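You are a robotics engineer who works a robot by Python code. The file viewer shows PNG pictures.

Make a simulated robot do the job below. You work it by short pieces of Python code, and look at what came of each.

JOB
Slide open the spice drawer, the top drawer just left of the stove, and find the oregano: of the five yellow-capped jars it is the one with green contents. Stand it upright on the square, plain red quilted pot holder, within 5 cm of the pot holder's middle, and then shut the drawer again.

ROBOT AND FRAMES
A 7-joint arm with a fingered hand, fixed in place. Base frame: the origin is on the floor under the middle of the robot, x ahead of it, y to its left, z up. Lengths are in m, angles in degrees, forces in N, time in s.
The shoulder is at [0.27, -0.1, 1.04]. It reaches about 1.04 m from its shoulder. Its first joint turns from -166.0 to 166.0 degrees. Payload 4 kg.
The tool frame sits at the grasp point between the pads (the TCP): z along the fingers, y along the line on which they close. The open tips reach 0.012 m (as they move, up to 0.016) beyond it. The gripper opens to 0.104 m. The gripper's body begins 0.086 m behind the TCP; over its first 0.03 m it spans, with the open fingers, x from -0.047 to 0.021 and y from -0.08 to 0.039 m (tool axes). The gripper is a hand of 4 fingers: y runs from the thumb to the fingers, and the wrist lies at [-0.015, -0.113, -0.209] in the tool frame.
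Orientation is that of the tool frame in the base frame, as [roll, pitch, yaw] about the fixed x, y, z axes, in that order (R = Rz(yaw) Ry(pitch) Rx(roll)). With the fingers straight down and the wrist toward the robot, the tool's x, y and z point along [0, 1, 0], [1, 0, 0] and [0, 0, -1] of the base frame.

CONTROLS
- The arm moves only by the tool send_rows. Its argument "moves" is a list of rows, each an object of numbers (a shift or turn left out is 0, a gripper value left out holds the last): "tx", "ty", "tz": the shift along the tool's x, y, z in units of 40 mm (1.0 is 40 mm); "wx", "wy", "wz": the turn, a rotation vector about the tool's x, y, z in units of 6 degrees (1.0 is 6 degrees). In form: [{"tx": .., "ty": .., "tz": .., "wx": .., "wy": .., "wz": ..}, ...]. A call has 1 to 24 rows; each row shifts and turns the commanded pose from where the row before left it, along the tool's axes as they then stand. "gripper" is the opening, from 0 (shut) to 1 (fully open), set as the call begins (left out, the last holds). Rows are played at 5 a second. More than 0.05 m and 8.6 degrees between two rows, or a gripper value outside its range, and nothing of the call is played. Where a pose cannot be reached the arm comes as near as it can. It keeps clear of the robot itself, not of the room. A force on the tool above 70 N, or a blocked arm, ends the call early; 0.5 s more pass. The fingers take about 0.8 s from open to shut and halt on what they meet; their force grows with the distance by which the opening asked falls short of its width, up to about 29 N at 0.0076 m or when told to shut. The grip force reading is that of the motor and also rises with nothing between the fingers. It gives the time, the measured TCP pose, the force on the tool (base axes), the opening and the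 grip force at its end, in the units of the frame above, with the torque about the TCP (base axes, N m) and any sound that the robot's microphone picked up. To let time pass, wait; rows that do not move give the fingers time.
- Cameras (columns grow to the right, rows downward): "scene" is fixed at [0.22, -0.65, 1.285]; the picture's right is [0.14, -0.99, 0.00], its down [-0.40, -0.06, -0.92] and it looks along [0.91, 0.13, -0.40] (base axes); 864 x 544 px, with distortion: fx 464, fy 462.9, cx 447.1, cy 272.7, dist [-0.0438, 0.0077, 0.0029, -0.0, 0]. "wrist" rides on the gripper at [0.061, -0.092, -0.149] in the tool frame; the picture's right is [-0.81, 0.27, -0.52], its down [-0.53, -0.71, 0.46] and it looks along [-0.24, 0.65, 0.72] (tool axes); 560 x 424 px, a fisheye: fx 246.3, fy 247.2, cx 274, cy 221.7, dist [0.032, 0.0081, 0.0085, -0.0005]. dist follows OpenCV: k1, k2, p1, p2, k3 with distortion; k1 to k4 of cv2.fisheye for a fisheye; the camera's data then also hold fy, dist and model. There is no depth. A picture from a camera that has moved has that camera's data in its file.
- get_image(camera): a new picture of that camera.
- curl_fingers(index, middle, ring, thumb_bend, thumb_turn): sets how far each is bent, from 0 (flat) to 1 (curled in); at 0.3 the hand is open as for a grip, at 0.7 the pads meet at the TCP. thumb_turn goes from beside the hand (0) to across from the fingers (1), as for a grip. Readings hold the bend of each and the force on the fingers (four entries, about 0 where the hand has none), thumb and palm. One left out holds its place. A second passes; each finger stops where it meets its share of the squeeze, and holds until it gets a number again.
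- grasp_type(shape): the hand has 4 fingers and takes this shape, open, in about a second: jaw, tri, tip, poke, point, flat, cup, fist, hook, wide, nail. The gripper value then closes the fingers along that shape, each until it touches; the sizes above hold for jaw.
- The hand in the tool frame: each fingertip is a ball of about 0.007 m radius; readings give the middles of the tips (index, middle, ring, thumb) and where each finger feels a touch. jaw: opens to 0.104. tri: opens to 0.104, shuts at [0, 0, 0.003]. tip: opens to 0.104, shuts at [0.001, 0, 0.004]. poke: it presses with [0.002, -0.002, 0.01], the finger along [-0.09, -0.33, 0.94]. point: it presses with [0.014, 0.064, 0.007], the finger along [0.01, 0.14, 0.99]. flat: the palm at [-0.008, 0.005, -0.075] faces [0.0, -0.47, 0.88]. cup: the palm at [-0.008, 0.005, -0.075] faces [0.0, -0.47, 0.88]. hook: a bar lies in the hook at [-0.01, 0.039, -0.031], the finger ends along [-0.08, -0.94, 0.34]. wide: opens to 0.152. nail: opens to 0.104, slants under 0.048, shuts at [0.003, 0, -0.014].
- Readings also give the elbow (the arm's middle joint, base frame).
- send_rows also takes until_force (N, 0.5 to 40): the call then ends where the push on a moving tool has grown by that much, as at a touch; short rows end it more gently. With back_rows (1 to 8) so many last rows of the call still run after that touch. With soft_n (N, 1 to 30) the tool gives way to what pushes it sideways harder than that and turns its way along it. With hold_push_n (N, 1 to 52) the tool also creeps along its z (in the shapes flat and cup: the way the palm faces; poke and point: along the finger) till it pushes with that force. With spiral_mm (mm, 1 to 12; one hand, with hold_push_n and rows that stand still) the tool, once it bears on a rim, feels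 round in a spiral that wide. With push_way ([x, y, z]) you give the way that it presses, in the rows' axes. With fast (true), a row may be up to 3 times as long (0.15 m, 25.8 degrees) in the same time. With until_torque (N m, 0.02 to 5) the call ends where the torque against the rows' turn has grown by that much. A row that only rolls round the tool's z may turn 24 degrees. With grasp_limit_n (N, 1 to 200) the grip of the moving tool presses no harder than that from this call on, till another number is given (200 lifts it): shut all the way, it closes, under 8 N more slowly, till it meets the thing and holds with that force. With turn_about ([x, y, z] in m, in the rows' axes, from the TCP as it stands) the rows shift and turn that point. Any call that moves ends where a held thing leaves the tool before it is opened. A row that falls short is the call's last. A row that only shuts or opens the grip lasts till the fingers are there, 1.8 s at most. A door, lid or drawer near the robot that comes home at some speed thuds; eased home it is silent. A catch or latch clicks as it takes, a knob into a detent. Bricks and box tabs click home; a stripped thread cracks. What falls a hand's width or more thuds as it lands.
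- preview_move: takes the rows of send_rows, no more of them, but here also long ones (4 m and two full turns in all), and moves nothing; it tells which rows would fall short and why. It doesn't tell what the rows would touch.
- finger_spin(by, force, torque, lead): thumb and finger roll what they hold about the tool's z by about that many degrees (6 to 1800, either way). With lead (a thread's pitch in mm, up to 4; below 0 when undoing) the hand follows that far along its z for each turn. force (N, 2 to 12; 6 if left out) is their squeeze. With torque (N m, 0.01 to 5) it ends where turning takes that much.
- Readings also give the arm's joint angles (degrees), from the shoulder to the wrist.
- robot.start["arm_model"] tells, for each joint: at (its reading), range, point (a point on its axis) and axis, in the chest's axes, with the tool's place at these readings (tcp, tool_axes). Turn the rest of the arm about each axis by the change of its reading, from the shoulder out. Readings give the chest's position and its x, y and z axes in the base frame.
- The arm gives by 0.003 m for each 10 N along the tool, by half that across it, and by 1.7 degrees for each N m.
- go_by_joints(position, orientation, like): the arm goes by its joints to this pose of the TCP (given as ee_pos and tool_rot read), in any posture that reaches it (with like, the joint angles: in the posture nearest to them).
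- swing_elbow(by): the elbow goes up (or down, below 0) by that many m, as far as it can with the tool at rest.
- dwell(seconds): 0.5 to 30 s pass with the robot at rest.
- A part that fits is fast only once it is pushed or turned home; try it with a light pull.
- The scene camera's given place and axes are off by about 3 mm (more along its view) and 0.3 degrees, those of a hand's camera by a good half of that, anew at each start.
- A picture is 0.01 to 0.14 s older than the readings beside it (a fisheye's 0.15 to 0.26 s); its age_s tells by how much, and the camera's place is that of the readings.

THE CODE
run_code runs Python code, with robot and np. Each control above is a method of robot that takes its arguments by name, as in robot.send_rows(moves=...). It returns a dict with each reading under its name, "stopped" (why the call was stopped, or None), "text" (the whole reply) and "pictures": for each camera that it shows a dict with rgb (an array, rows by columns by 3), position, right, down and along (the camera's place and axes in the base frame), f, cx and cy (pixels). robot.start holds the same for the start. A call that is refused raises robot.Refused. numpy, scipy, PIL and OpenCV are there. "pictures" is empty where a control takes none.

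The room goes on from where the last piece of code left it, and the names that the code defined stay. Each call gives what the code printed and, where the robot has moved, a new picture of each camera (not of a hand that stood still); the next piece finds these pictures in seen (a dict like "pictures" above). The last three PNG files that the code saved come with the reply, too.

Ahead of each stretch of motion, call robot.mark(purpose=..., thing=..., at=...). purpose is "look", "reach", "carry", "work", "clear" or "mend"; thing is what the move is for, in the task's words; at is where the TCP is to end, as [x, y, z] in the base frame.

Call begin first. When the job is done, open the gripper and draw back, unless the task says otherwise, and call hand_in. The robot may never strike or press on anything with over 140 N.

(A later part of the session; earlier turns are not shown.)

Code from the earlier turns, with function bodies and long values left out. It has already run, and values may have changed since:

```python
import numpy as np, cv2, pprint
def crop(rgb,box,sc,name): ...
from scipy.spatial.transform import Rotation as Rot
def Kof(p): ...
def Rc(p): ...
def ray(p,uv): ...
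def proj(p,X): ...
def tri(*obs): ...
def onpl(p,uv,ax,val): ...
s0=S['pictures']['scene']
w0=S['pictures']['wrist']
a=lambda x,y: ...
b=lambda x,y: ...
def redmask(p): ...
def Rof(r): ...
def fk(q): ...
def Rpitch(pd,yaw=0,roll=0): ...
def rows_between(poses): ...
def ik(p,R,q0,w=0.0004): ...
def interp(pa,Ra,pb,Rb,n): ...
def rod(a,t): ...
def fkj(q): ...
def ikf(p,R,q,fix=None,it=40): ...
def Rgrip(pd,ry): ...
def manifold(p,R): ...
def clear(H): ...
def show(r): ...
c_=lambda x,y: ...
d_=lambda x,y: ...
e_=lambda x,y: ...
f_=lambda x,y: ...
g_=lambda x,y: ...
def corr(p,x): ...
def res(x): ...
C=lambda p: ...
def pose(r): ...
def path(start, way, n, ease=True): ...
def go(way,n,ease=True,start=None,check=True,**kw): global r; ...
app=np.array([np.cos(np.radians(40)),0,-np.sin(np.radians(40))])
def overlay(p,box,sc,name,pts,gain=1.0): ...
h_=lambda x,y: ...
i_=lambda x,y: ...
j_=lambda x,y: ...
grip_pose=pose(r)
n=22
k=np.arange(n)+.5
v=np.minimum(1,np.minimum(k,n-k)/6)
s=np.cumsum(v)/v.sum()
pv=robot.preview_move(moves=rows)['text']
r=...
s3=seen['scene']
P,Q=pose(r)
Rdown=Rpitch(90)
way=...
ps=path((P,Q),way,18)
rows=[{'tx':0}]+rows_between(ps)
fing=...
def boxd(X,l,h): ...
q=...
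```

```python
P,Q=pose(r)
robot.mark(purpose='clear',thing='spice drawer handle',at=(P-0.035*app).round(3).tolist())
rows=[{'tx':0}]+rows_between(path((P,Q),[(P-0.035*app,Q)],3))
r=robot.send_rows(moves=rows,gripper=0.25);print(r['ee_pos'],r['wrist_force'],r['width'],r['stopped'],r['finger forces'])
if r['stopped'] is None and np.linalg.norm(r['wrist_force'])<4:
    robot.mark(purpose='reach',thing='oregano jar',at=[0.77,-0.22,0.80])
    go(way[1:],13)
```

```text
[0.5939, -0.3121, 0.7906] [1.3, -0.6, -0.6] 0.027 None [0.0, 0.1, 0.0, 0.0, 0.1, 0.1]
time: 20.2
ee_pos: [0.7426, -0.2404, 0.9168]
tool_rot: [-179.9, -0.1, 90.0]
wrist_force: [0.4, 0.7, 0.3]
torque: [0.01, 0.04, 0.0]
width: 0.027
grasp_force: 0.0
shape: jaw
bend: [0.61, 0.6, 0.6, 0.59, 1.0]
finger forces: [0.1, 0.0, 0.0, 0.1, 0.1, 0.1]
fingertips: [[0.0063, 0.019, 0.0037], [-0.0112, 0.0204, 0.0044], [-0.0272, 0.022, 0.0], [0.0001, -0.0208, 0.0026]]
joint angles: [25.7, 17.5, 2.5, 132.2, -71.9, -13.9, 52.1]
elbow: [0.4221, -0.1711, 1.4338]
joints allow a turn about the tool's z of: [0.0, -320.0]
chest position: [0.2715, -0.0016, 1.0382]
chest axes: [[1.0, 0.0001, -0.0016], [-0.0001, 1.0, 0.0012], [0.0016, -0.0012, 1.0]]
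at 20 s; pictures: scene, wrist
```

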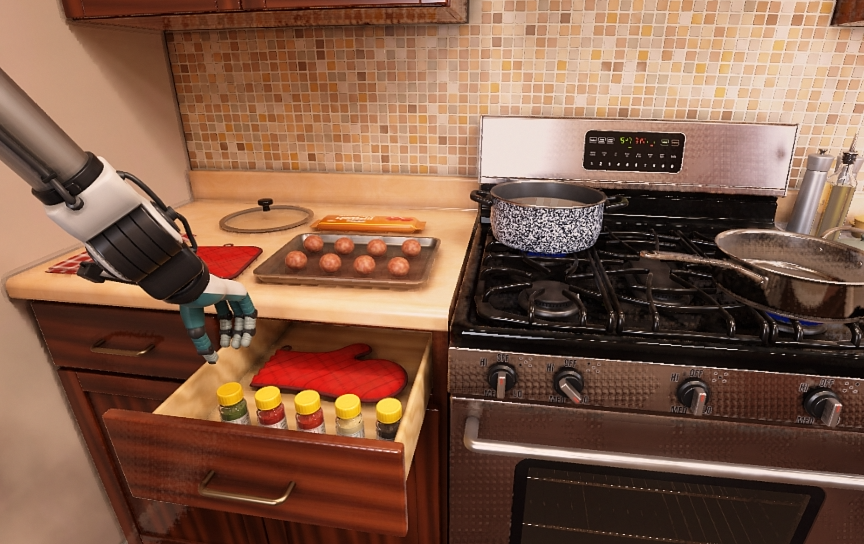

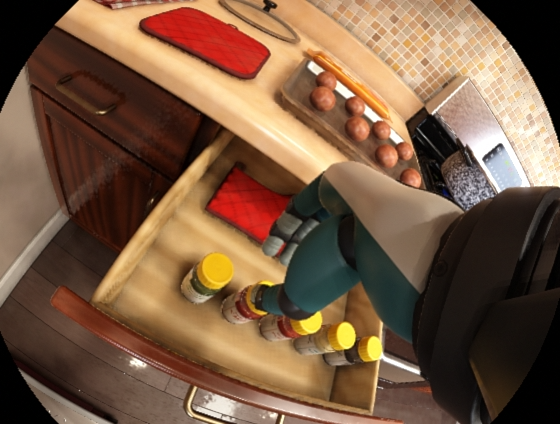

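```python
s4=seen['scene'];w4=seen['wrist']
crop(s4['rgb'],(205,370,305,440),12,'a.png')
crop(w4['rgb'],(170,240,270,330),12,'b.png')
def yel(p):
    h=cv2.cvtColor(p['rgb'],cv2.COLOR_RGB2HSV);m=((h[...,0]>=19)&(h[...,0]<=32)&(h[...,1]>170)&(h[...,2]>130)).astype(np.uint8)
    n,l,st,c=cv2.connectedComponentsWithStats(m);return [(c[i].round(1),st[i]) for i in range(1,n) if st[i,4]>120]
print(yel(s4));print(yel(w4))
```

```text
[(array([229.8, 393.3]), array([217, 382,  26,  24, 495], dtype=int32)), (array([267.4, 397.8]), array([254, 387,  27,  23, 477], dtype=int32)), (array([306.8, 402.3]), array([294, 392,  26,  22, 458], dtype=int32)), (array([347.5, 407.3]), array([334, 396,  27,  24, 466], dtype=int32)), (array([387.9, 415.4]), array([376, 403,  26,  21, 288], dtype=int32))]
[(array([215.6, 270.4]), array([ 198,  252,   36,   38, 1015], dtype=int32)), (array([308. , 324.3]), array([293, 314,  30,  22, 335], dtype=int32)), (array([342.2, 336.6]), array([329, 321,  27,  30, 454], dtype=int32)), (array([367.3, 350.2]), array([359, 335,  19,  27, 228], dtype=int32))]
at 20 s; pictures: a.png, b.png
```

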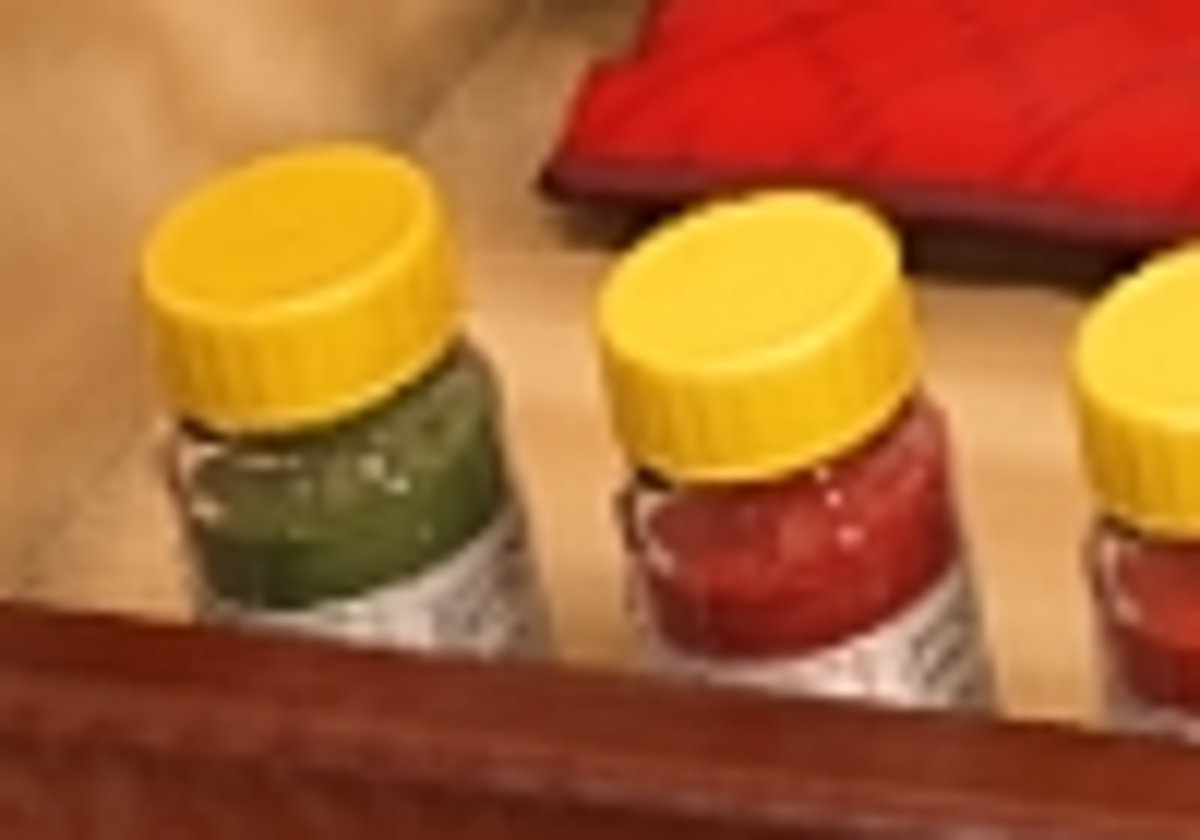

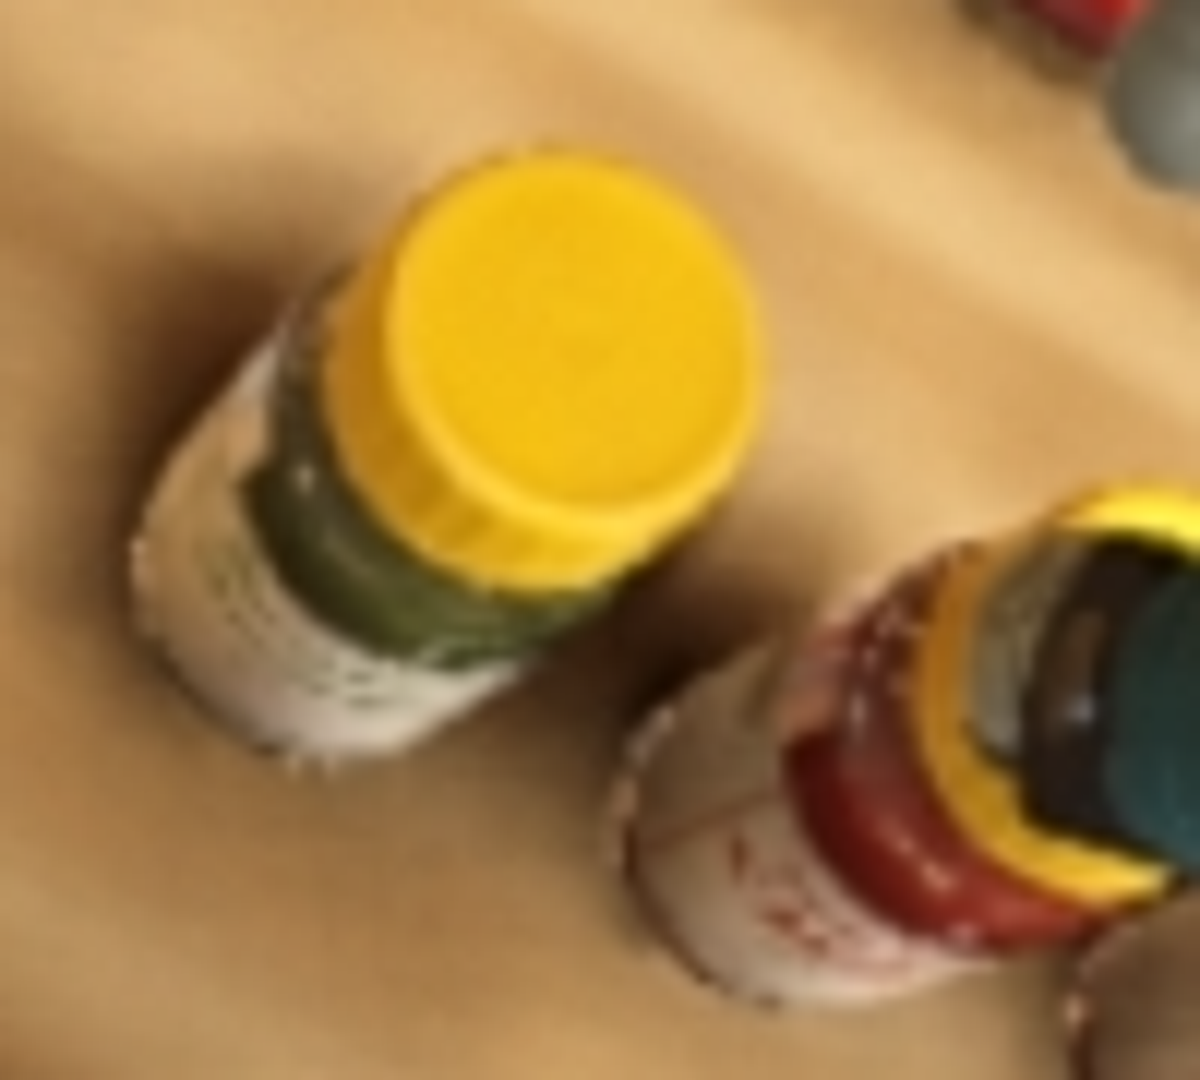

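```python
k_=lambda x,y:(x/12-.5+205,y/12-.5+370)
l_=lambda x,y:(x/12-.5+170,y/12-.5+240)
top,e=tri((C(s4),k_(290,232)),(C(w4),l_(574,340)));print(top,e)
def ring(c,rad,z): t=np.linspace(0,2*np.pi,30);return np.c_[c[0]+rad*np.cos(t),c[1]+rad*np.sin(t),np.full(30,z)]
pts=np.r_[ring(top,0.020,top[2]),ring(top,0.020,top[2]-0.018),ring(top,0.022,top[2]-0.10)]
overlay(s4,(205,370,305,440),12,'a.png',pts);overlay(w4,(170,240,270,330),12,'b.png',pts)
for z in (0.92,0.925,0.93):
  for p,box in ((s0,None),(w0,None),(w4,(120,0,290,100))):
    pp=dict(p)
    if box: im=np.zeros_like(p['rgb']);im[box[1]:box[3],box[0]:box[2]]=p['rgb'][box[1]:box[3],box[0]:box[2]];pp['rgb']=im
    cnt=max(cv2.findContours(redmask(pp),cv2.RETR_EXTERNAL,cv2.CHAIN_APPROX_NONE)[0],key=len)[:,0]
    cp=C(p);Pp=np.array([onpl(cp,u,2,z) for u in cnt]);rr=cv2.minAreaRect(Pp[:,:2].astype(np.float32));print(z,np.round(rr[0],4),np.round(rr[1],3))
```

```text
[ 0.7684 -0.2192  0.8198] [[-0.0, 0.1], [0.1, -0.0]]
0.92 [ 1.0451 -0.0168] [0.18  0.185]
0.92 [ 1.0394 -0.0223] [0.181 0.182]
0.92 [ 1.0439 -0.0192] [0.183 0.182]
0.925 [ 1.0339 -0.0255] [0.178 0.183]
0.925 [ 1.0341 -0.0236] [0.178 0.18 ]
0.925 [ 1.0305 -0.0247] [0.176 0.176]
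0.93 [ 1.0226 -0.0342] [0.175 0.18 ]
0.93 [ 1.0288 -0.0249] [0.176 0.178]
0.93 [ 1.017  -0.0301] [0.17 0.17]
at 20 s; pictures: a.png, b.png
```

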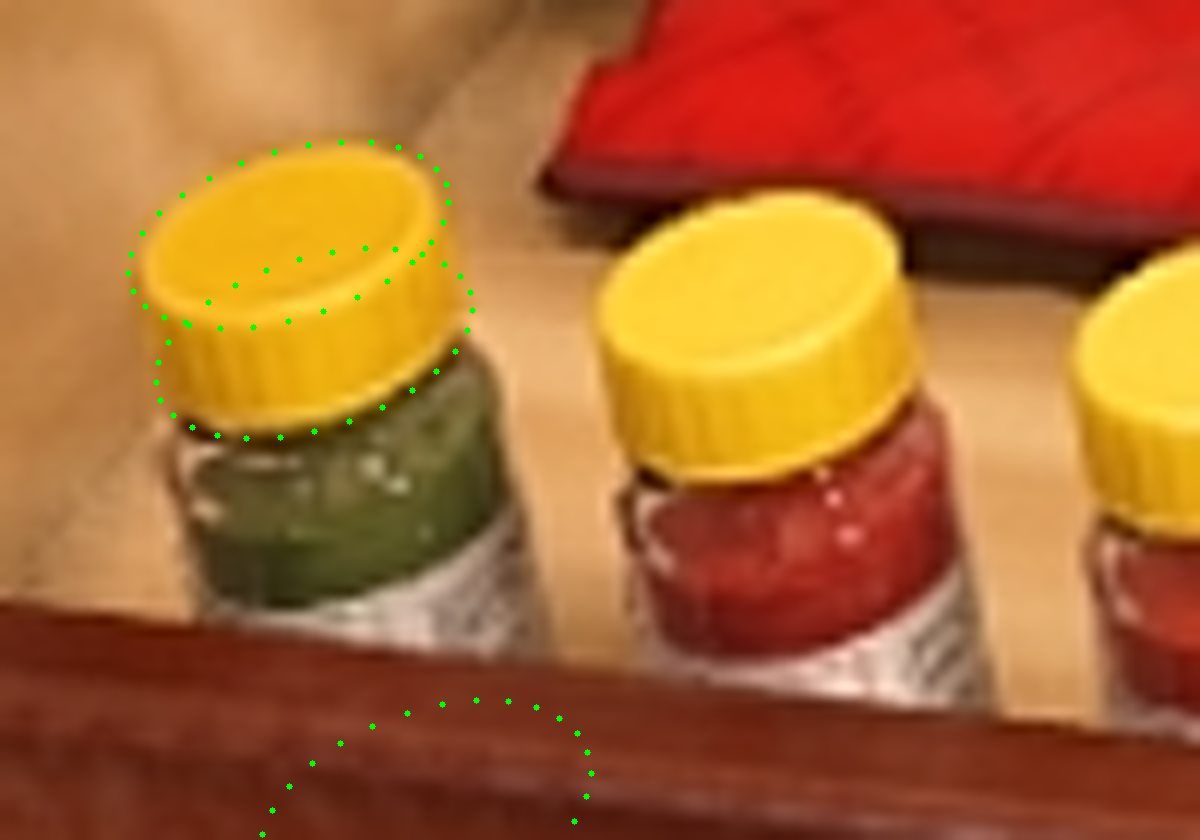

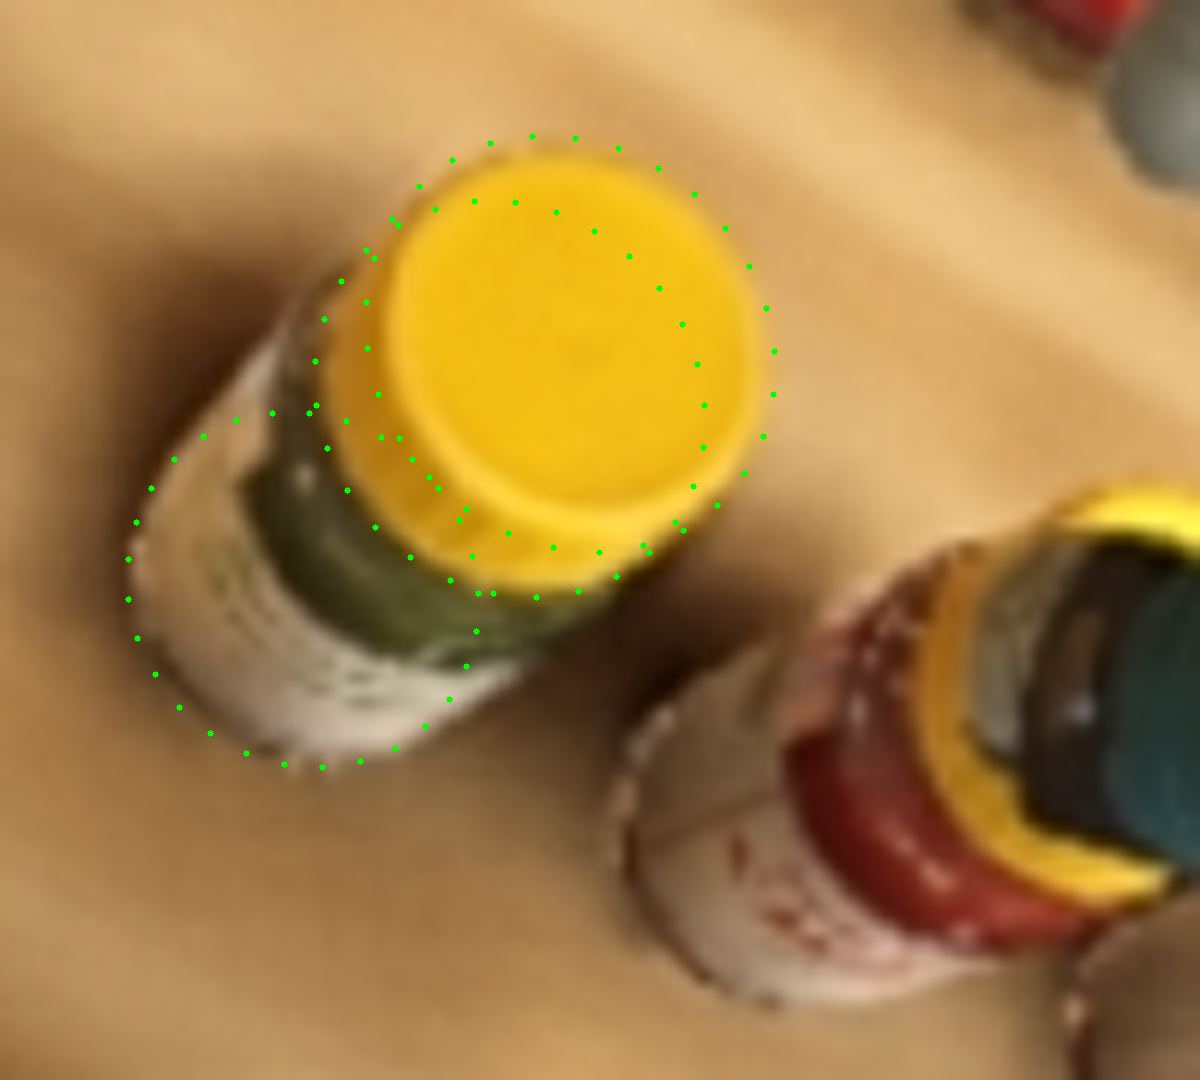

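```python
gp=np.array([0.7684,-0.2162,0.789])
robot.mark(purpose='reach',thing='oregano jar',at=gp.tolist())
go([(gp+[-0.002,-0.002,0.075],Rdown),(gp+[0,0,0.04],Rdown),(gp,Rdown)],11,gripper=0.72)
w5=robot.get_image(camera='wrist')['pictures']['wrist']
P,Q=pose(r)
overlay(w5,(200,170,360,350),6,'a.png',np.r_[ring(top,0.019,top[2]),P+np.array(r['fingertips'])@Q.T],1.3)
```

```text
time: 22.6
ee_pos: [0.7677, -0.2165, 0.7889]
tool_rot: [180.0, -0.1, 90.0]
wrist_force: [-0.5, 0.7, 0.0]
torque: [-0.01, 0.02, -0.01]
width: 0.0723
grasp_force: 0.1
shape: jaw
bend: [0.42, 0.41, 0.41, 0.43, 0.99]
finger forces: [0.0, 0.0, 0.0, 0.0, 0.0, 0.0]
fingertips: [[0.0058, 0.0443, 0.0043], [-0.011, 0.0447, 0.0041], [-0.0271, 0.045, 0.0007], [-0.0002, -0.0451, 0.0028]]
joint angles: [7.7, 37.1, -13.0, 131.1, -36.8, -29.5, 23.2]
elbow: [0.5522, -0.144, 1.3556]
joints allow a turn about the tool's z of: [240.0, -320.0]
chest position: [0.2717, -0.0015, 1.0381]
chest axes: [[1.0, 0.0, -0.0018], [0.0, 1.0, 0.0011], [0.0018, -0.0011, 1.0]]
at 23 s; pictures: scene, wrist, a.png
```

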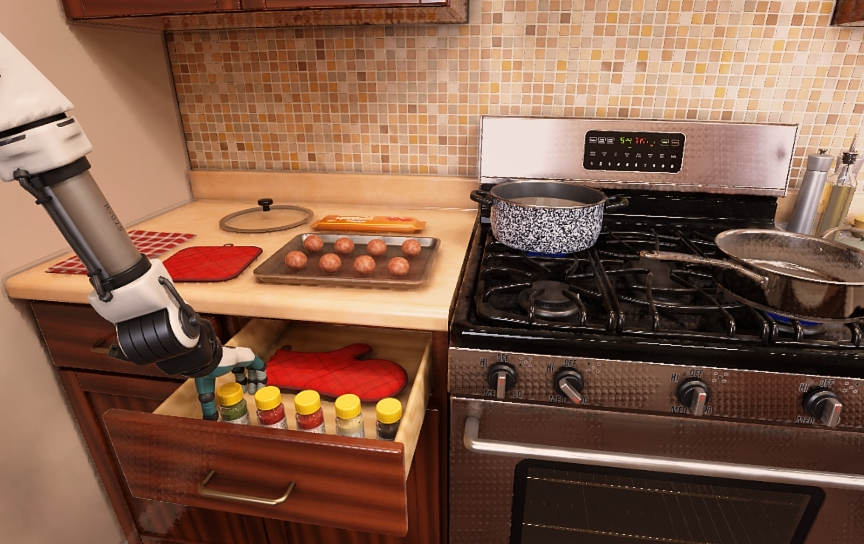

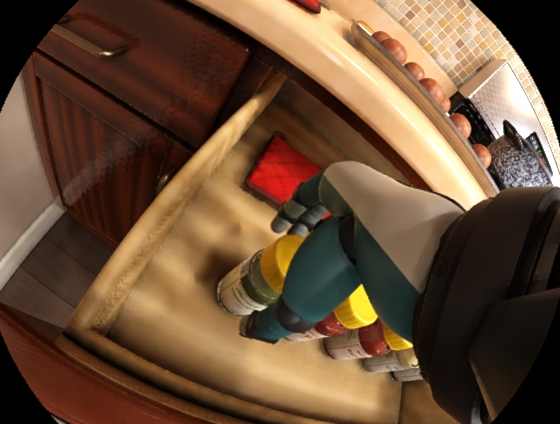

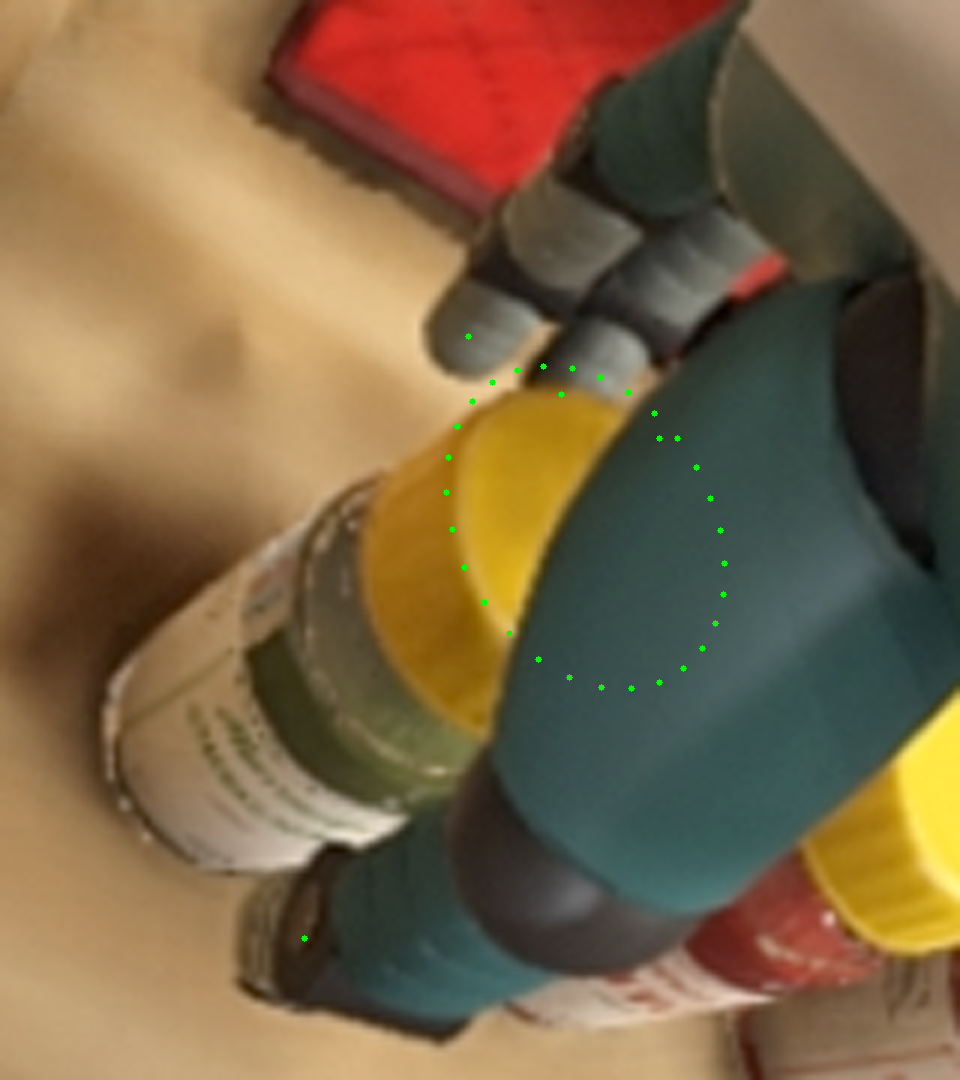

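```python
r=robot.send_rows(moves=[{'tx':0}],gripper=0,grasp_limit_n=15);show(r)
w5=robot.get_image(camera='wrist')['pictures']['wrist']
P,Q=pose(r)
overlay(w5,(200,170,360,350),6,'a.png',np.r_[ring(top,0.019,top[2]),ring(top,0.021,0.72),P+np.array(r['fingertips'])@Q.T],1.3)
```

```text
time: 24.9
ee_pos: [0.7677, -0.2162, 0.7893]
tool_rot: [180.0, -0.1, 90.0]
wrist_force: [-1.2, 0.7, 0.8]
mean force: [-0.29, 0.17, 0.16]
torque: [0.0, 0.04, -0.03]
width: 0.0345
grasp_force: 12.3
shape: jaw
bend: [0.57, 0.57, 0.61, 0.56, 1.0]
finger forces: [6.2, 3.8, 0.1, 0.0, 10.4, 0.0]
fingertips: [[0.0066, 0.0238, 0.0043], [-0.0122, 0.0246, 0.0045], [-0.0271, 0.019, -0.0003], [0.0011, -0.0273, 0.0024]]
touch: [[0.0023, 0.0201, 0.0036], [-0.0093, 0.0197, 0.0033], -, [0.0001, -0.0212, 0.0035]]
joint angles: [7.7, 37.0, -13.0, 131.1, -36.8, -29.4, 23.3]
elbow: [0.5522, -0.144, 1.3556]
joints allow a turn about the tool's z of: [240.0, -320.0]
chest position: [0.2716, -0.0015, 1.0381]
chest axes: [[1.0, 0.0, -0.0018], [0.0, 1.0, 0.001], [0.0018, -0.001, 1.0]]
at 25 s; pictures: scene, wrist, a.png
```

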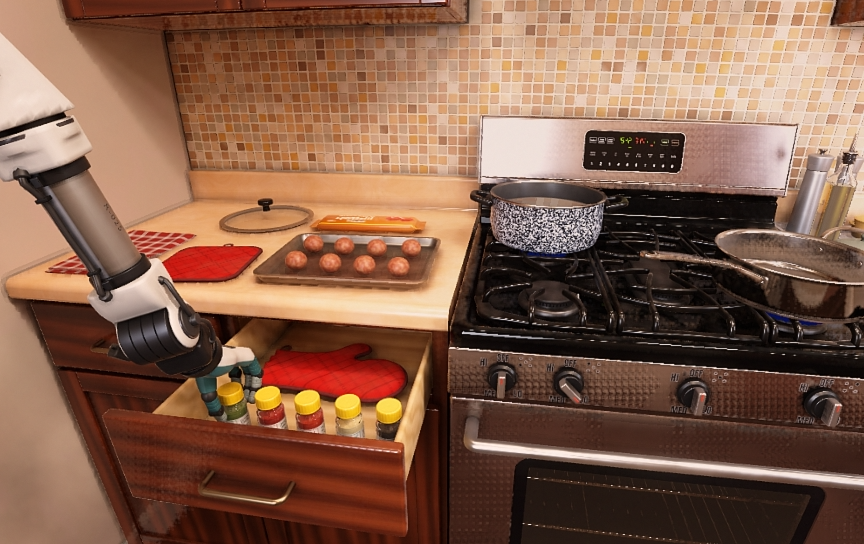

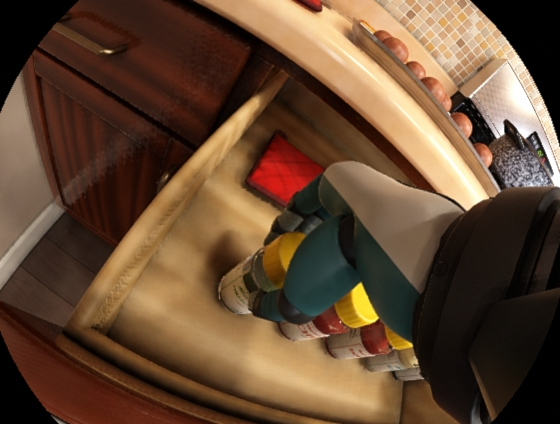

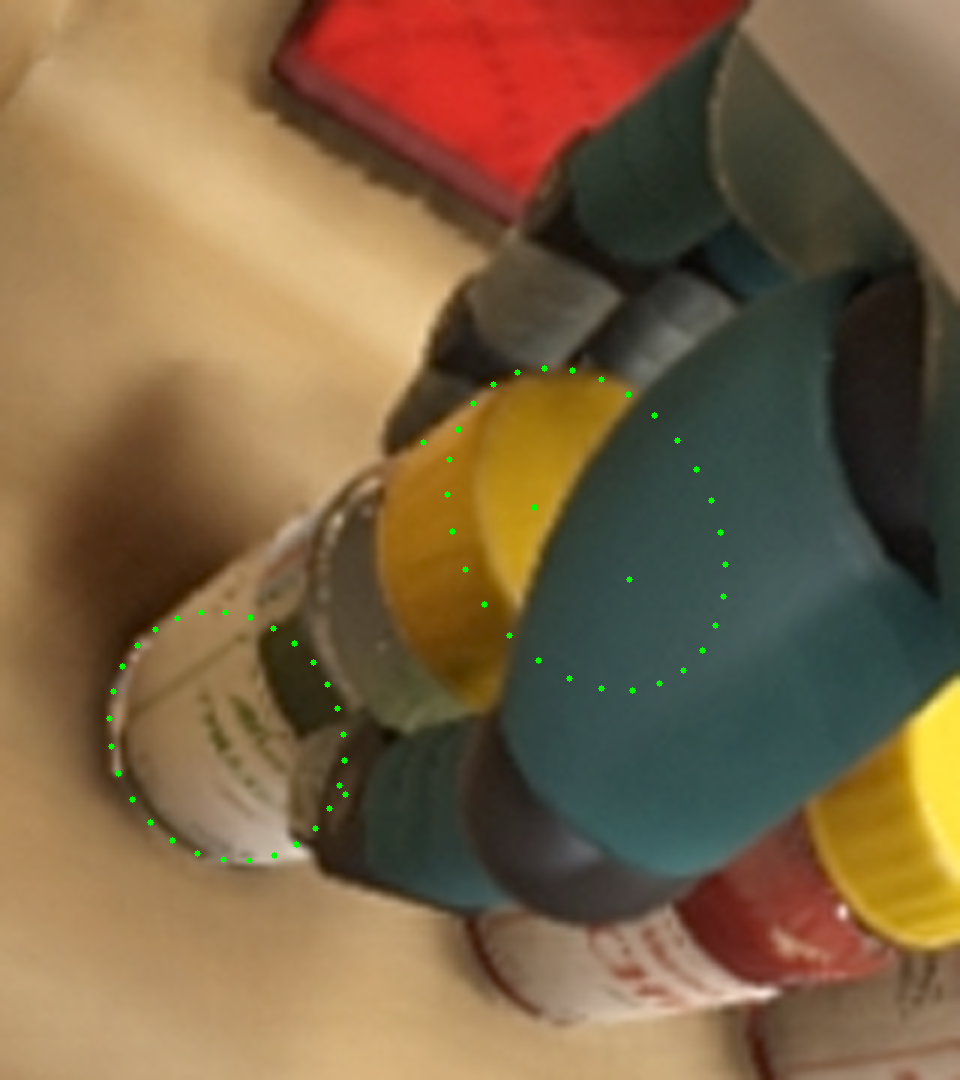

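```python
P,Q=pose(r)
Rz=lambda d:Rot.from_euler('z',d,degrees=True).as_matrix()
for yaw in (-10,0,10,20):
    wayc=[(P+[0,0,0.06],Q),([0.775,-0.21,0.93],Q),([0.83,-0.165,1.025],Rz(yaw*0.4)@Q),([0.94,-0.08,1.045],Rz(yaw*0.8)@Q),([1.025,-0.025,1.035],Rz(yaw)@Q),([1.034,-0.021,1.006],Rz(yaw)@Q)]
    ps=path((P,Q),wayc,20);q=np.array(r['joint angles']);qs=[]
    for p,R in ps: q,ok=ikf(p,R,q);qs.append(q)
    qs=np.array(qs);print(yaw,robot.preview_move(moves=rows_between(ps))['text'].split('\n')[0],'max step',np.abs(np.diff(qs,axis=0)).max(0).round(0));print(qs[::4].round(0))
print(np.array([p for p,_ in ps]).round(3))
```

```text
-10 every row is in reach max step [16.  5. 16.  7. 38.  6. 41.]
[[   8.   37.  -13.  131.  -37.  -29.   24.]
 [  14.   25.   -5.  131.  -49.  -18.   34.]
 [   7.   13.   -8.  123. -130.  -12.  122.]
 [ -21.   20.  -30.  107. -154.  -20.  160.]
 [ -29.   35.  -36.   85. -156.  -30.  177.]
 [ -28.   44.  -36.   76. -154.  -31.  180.]]
0 every row is in reach max step [14.  5. 14.  7. 38.  6. 40.]
[[   8.   37.  -13.  131.  -37.  -29.   24.]
 [  14.   25.   -5.  131.  -49.  -18.   34.]
 [  10.   14.   -4.  122. -129.  -13.  118.]
 [ -13.   19.  -21.  107. -151.  -20.  151.]
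 [ -21.   33.  -26.   85. -155.  -29.  165.]
 [ -21.   41.  -26.   77. -154.  -29.  168.]]
10 every row is in reach max step [12.  5. 15.  7. 36.  6. 38.]
[[   8.   37.  -13.  131.  -37.  -29.   24.]
 [  14.   25.   -5.  131.  -49.  -18.   34.]
 [  12.   14.   -3.  122. -127.  -14.  115.]
 [  -5.   19.  -14.  107. -147.  -22.  140.]
 [ -14.   32.  -18.   84. -152.  -30.  152.]
 [ -14.   40.  -17.   76. -151.  -30.  154.]]
20 every row is in reach max step [13.  5. 16.  7. 35.  7. 36.]
[[   8.   37.  -13.  131.  -37.  -29.   24.]
 [  14.   25.   -5.  131.  -49.  -17.   34.]
 [  15.   14.   -1.  122. -127.  -15.  112.]
 [   1.   19.   -8.  106. -144.  -24.  131.]
 [  -7.   33.  -10.   83. -149.  -32.  141.]
 [  -7.   41.   -9.   74. -149.  -33.  141.]]
[[ 0.768 -0.216  0.789]
 [ 0.768 -0.216  0.795]
 [ 0.768 -0.216  0.811]
 [ 0.768 -0.216  0.837]
 [ 0.768 -0.216  0.87 ]
 [ 0.771 -0.213  0.902]
 [ 0.775 -0.21   0.932]
 [ 0.784 -0.202  0.962]
 [ 0.798 -0.191  0.991]
 [ 0.816 -0.176  1.015]
 [ 0.834 -0.162  1.027]
 [ 0.855 -0.145  1.033]
 [ 0.879 -0.126  1.039]
 [ 0.906 -0.105  1.043]
 [ 0.932 -0.086  1.045]
 [ 0.959 -0.067  1.045]
 [ 0.99  -0.046  1.042]
 [ 1.016 -0.03   1.038]
 [ 1.028 -0.023  1.03 ]
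 [ 1.033 -0.021  1.012]
 [ 1.034 -0.021  1.006]]
at 25 s; pictures: scene, wrist
```

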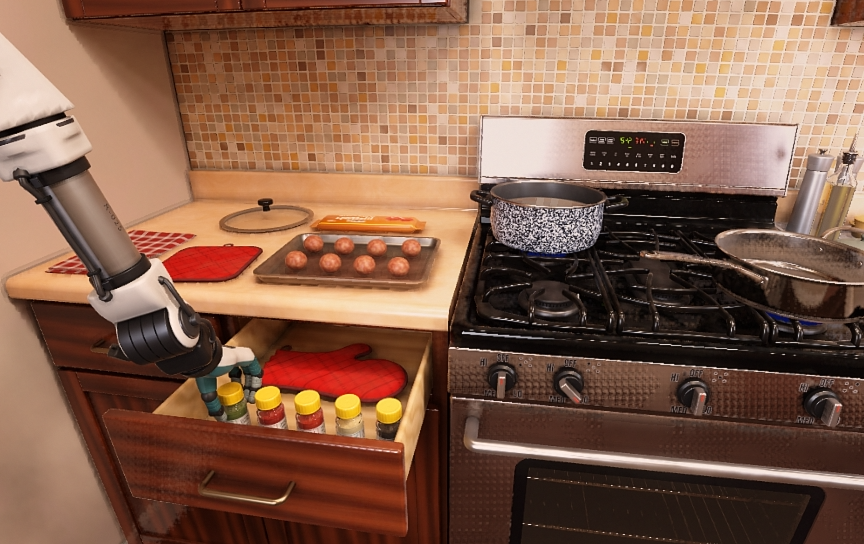

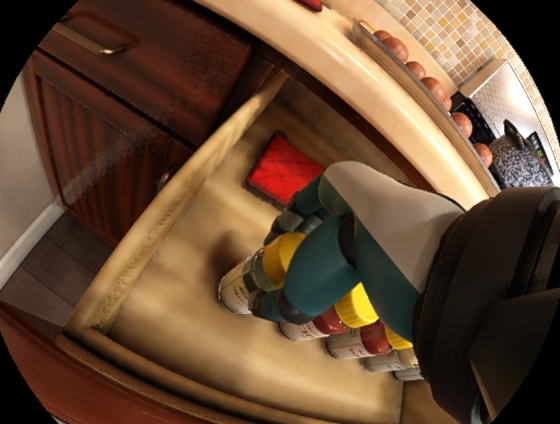

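```python
import itertools
out=[]
def mkway(y1,y2,y3,yf): return [(P+[0,0,0.06],Rz(y1)@Q),([0.775,-0.21,0.93],Rz(y2)@Q),([0.825,-0.17,1.03],Rz(y3)@Q),([0.94,-0.08,1.05],Rz((y3+yf)/2)@Q),([1.022,-0.028,1.04],Rz(yf)@Q),([1.034,-0.021,1.008],Rz(yf)@Q)]
for y2,y3,yf in itertools.product((-25,-20,-15,-10,15,25),(-20,-15,-10,-5,0,30),(0,10,30)):
    ps=path((P,Q),mkway(y2*0.3,y2,y3,yf),22);q=np.array(r['joint angles']);qs=[]
    for p,R in ps: q,ok=ikf(p,R,q);qs.append(q)
    qs=np.array(qs);d=np.abs(np.diff(qs,axis=0));out.append((round(d.max(),1),round(d.sum()),y2,y3,yf,qs[-1].round(0)))
out.sort(key=lambda o:o[1])
for o in out[:12]: print(o)
out.sort(key=lambda o:o[0])
for o in out[:6]: print(o)
```

```text
(np.float64(6.2), 269, -15, -20, 0, array([  3.,  40.,  15.,  77., -26.,  30.,  24.]))
(np.float64(6.1), 282, -20, -20, 0, array([ -2.,  39.,   5.,  77., -14.,  28.,  15.]))
(np.float64(10.1), 286, -15, -15, 0, array([  7.,  40.,  21.,  77., -33.,  31.,  28.]))
(np.float64(6.6), 295, -15, -20, 10, array([ 10.,  41.,  23.,  76., -22.,  29.,   9.]))
(np.float64(8.5), 297, -20, -15, 0, array([  1.,  39.,  10.,  77., -20.,  29.,  20.]))
(np.float64(11.0), 299, -15, -15, 10, array([ 13.,  42.,  29.,  76., -29.,  31.,  14.]))
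(np.float64(8.2), 302, -25, -20, 0, array([-7., 39., -2., 77., -5., 28.,  9.]))
(np.float64(8.2), 311, -25, -15, 0, array([ -4.,  39.,   3.,  77., -10.,  28.,  13.]))
(np.float64(6.2), 312, -20, -20, 10, array([  5.,  40.,  14.,  76., -10.,  28.,   1.]))
(np.float64(9.6), 314, -10, -20, 0, array([ 11.,  42.,  28.,  77., -40.,  33.,  33.]))
(np.float64(8.7), 317, -20, -15, 10, array([  7.,  41.,  19.,  76., -17.,  29.,   5.]))
(np.float64(15.2), 330, -15, -10, 10, array([ 16.,  43.,  34.,  76., -36.,  32.,  18.]))
(np.float64(6.1), 282, -20, -20, 0, array([ -2.,  39.,   5.,  77., -14.,  28.,  15.]))
(np.float64(6.2), 269, -15, -20, 0, array([  3.,  40.,  15.,  77., -26.,  30.,  24.]))
(np.float64(6.2), 312, -20, -20, 10, array([  5.,  40.,  14.,  76., -10.,  28.,   1.]))
(np.float64(6.6), 295, -15, -20, 10, array([ 10.,  41.,  23.,  76., -22.,  29.,   9.]))
(np.float64(7.5), 370, -15, -20, 30, array([ 20.,  47.,  39.,  71., -17.,  35., -18.]))
(np.float64(7.6), 415, -25, -20, 30, array([ 12.,  44.,  23.,  71.,   3.,  34., -32.]))
at 25 s; pictures: none, as the robot has not moved
```

```python
robot.mark(purpose='carry',thing='oregano jar to the red pot holder',at=[1.034,-0.021,0.993])
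go(mkway(-5,-17,-19,-8),22)
w6=robot.get_image(camera='wrist')['pictures']['wrist'];s6=robot.get_image(camera='scene')['pictures']['scene']
P,Q=pose(r)
jc=P+Q@np.array([-0.003,0,0])
pts=np.r_[ring(jc,0.019,P[2]+0.031),ring(jc,0.021,P[2]-0.069)]
overlay(w6,(170,170,360,380),5,'a.png',pts,1.2);overlay(s6,(140,170,290,300),8,'b.png',pts)
```

```text
time: 29.7
ee_pos: [1.0347, -0.0214, 1.007]
tool_rot: [179.8, 0.0, 81.9]
wrist_force: [-0.8, 0.4, -0.6]
torque: [0.0, -0.01, 0.02]
width: 0.0335
grasp_force: 15.3
shape: jaw
bend: [0.57, 0.56, 0.61, 0.56, 1.0]
finger forces: [8.3, 5.9, 0.0, 0.0, 13.0, 0.1]
fingertips: [[0.0065, 0.0232, 0.0048], [-0.0116, 0.0231, 0.0038], [-0.0271, 0.019, -0.0003], [0.0002, -0.0256, 0.0029]]
touch: [[0.0045, 0.0201, 0.0037], [-0.0086, 0.0202, 0.0043], -, [0.0014, -0.021, 0.0028]]
joint angles: [-5.5, 38.6, 2.7, 77.3, -22.4, 29.5, 31.3]
elbow: [0.5653, -0.071, 1.3445]
joints allow a turn about the tool's z of: [80.0, -100.0]
chest position: [0.2732, 0.0002, 1.0393]
chest axes: [[1.0, 0.0, -0.002], [0.0, 1.0, 0.0006], [0.002, -0.0006, 1.0]]
at 30 s; pictures: scene, wrist, a.png, b.png
```

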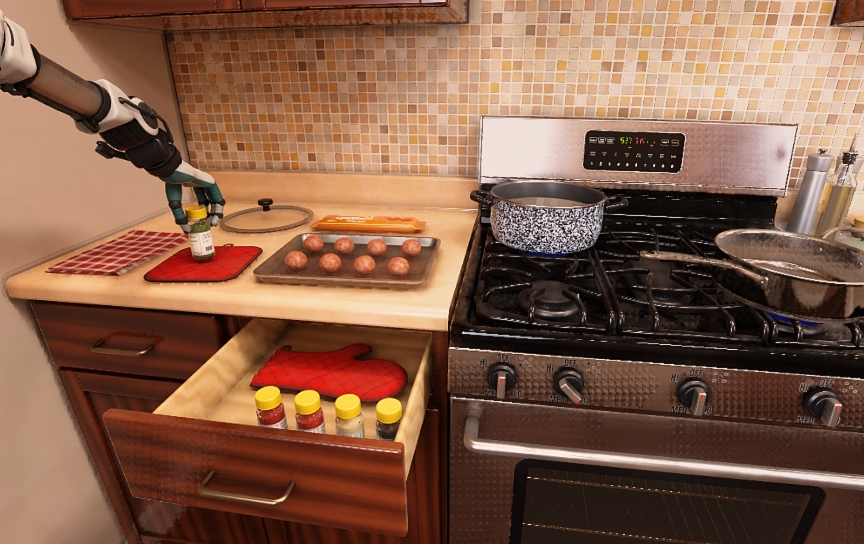

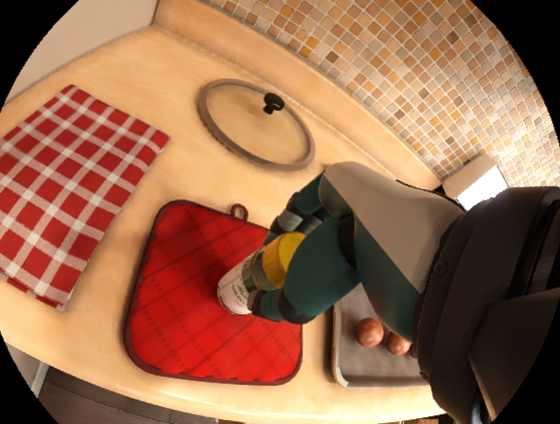

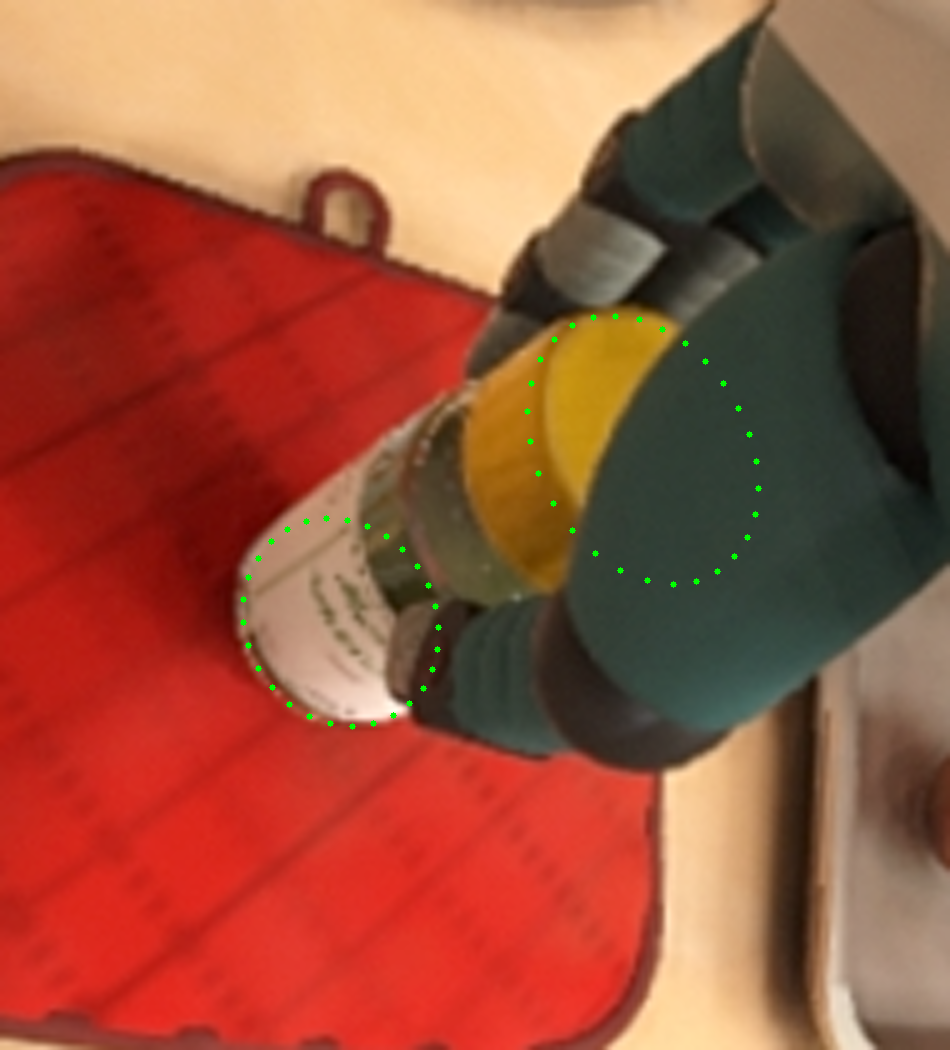

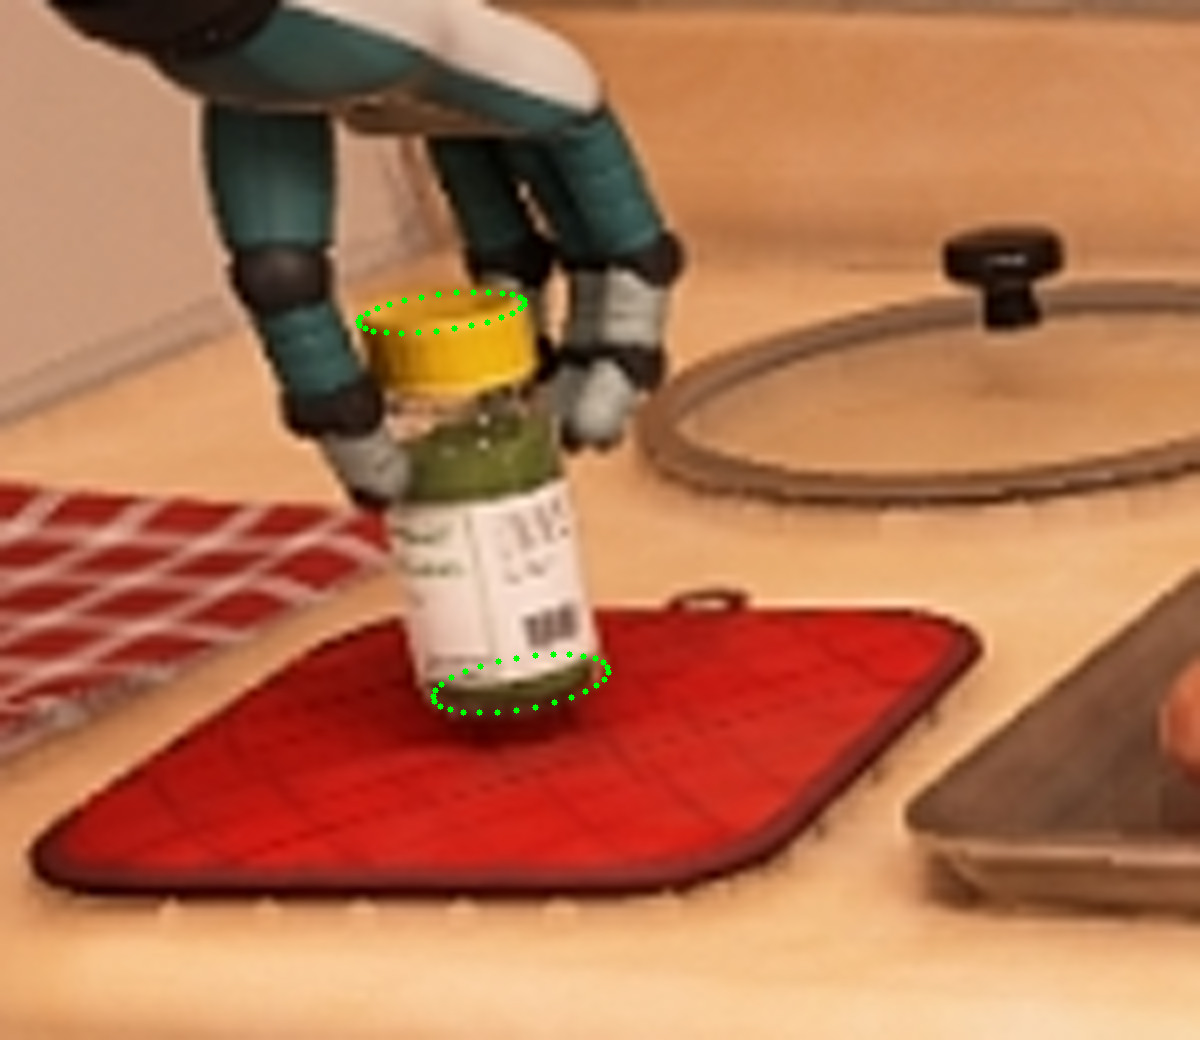

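```python
r=robot.send_rows(moves=[{'tz':0.1}]*2+[{'tz':0.05}]*8,until_force=2.5);show(r)
s6=robot.get_image(camera='scene')['pictures']['scene']
overlay(s6,(140,170,290,300),8,'b.png',[])
```

```text
time: 31.6
ee_pos: [1.0335, -0.0217, 0.9944]
tool_rot: [179.8, 0.0, 81.9]
wrist_force: [0.0, 0.5, 0.3]
torque: [-0.04, -0.03, 0.0]
width: 0.0335
grasp_force: 14.7
shape: jaw
bend: [0.57, 0.57, 0.61, 0.56, 1.0]
finger forces: [8.3, 5.9, 0.1, 0.1, 13.4, 0.1]
fingertips: [[0.0065, 0.0232, 0.0048], [-0.0116, 0.0231, 0.0038], [-0.0271, 0.019, -0.0003], [0.0002, -0.0256, 0.0029]]
touch: [[0.0037, 0.0206, 0.0042], [-0.0087, 0.0201, 0.0045], -, [0.0009, -0.0206, 0.0039]]
joint angles: [-5.8, 39.3, 2.1, 78.0, -22.6, 28.1, 31.9]
elbow: [0.5679, -0.068, 1.3441]
joints allow a turn about the tool's z of: [80.0, -100.0]
chest position: [0.2731, 0.0002, 1.0393]
chest axes: [[1.0, 0.0, -0.002], [0.0, 1.0, 0.0006], [0.002, -0.0006, 1.0]]
stopped in row 7: the force on the tool changed by as much as was asked; the commanded pose now lies on the row's line, as far along as the tool got
at 32 s; pictures: scene, wrist, b.png
```

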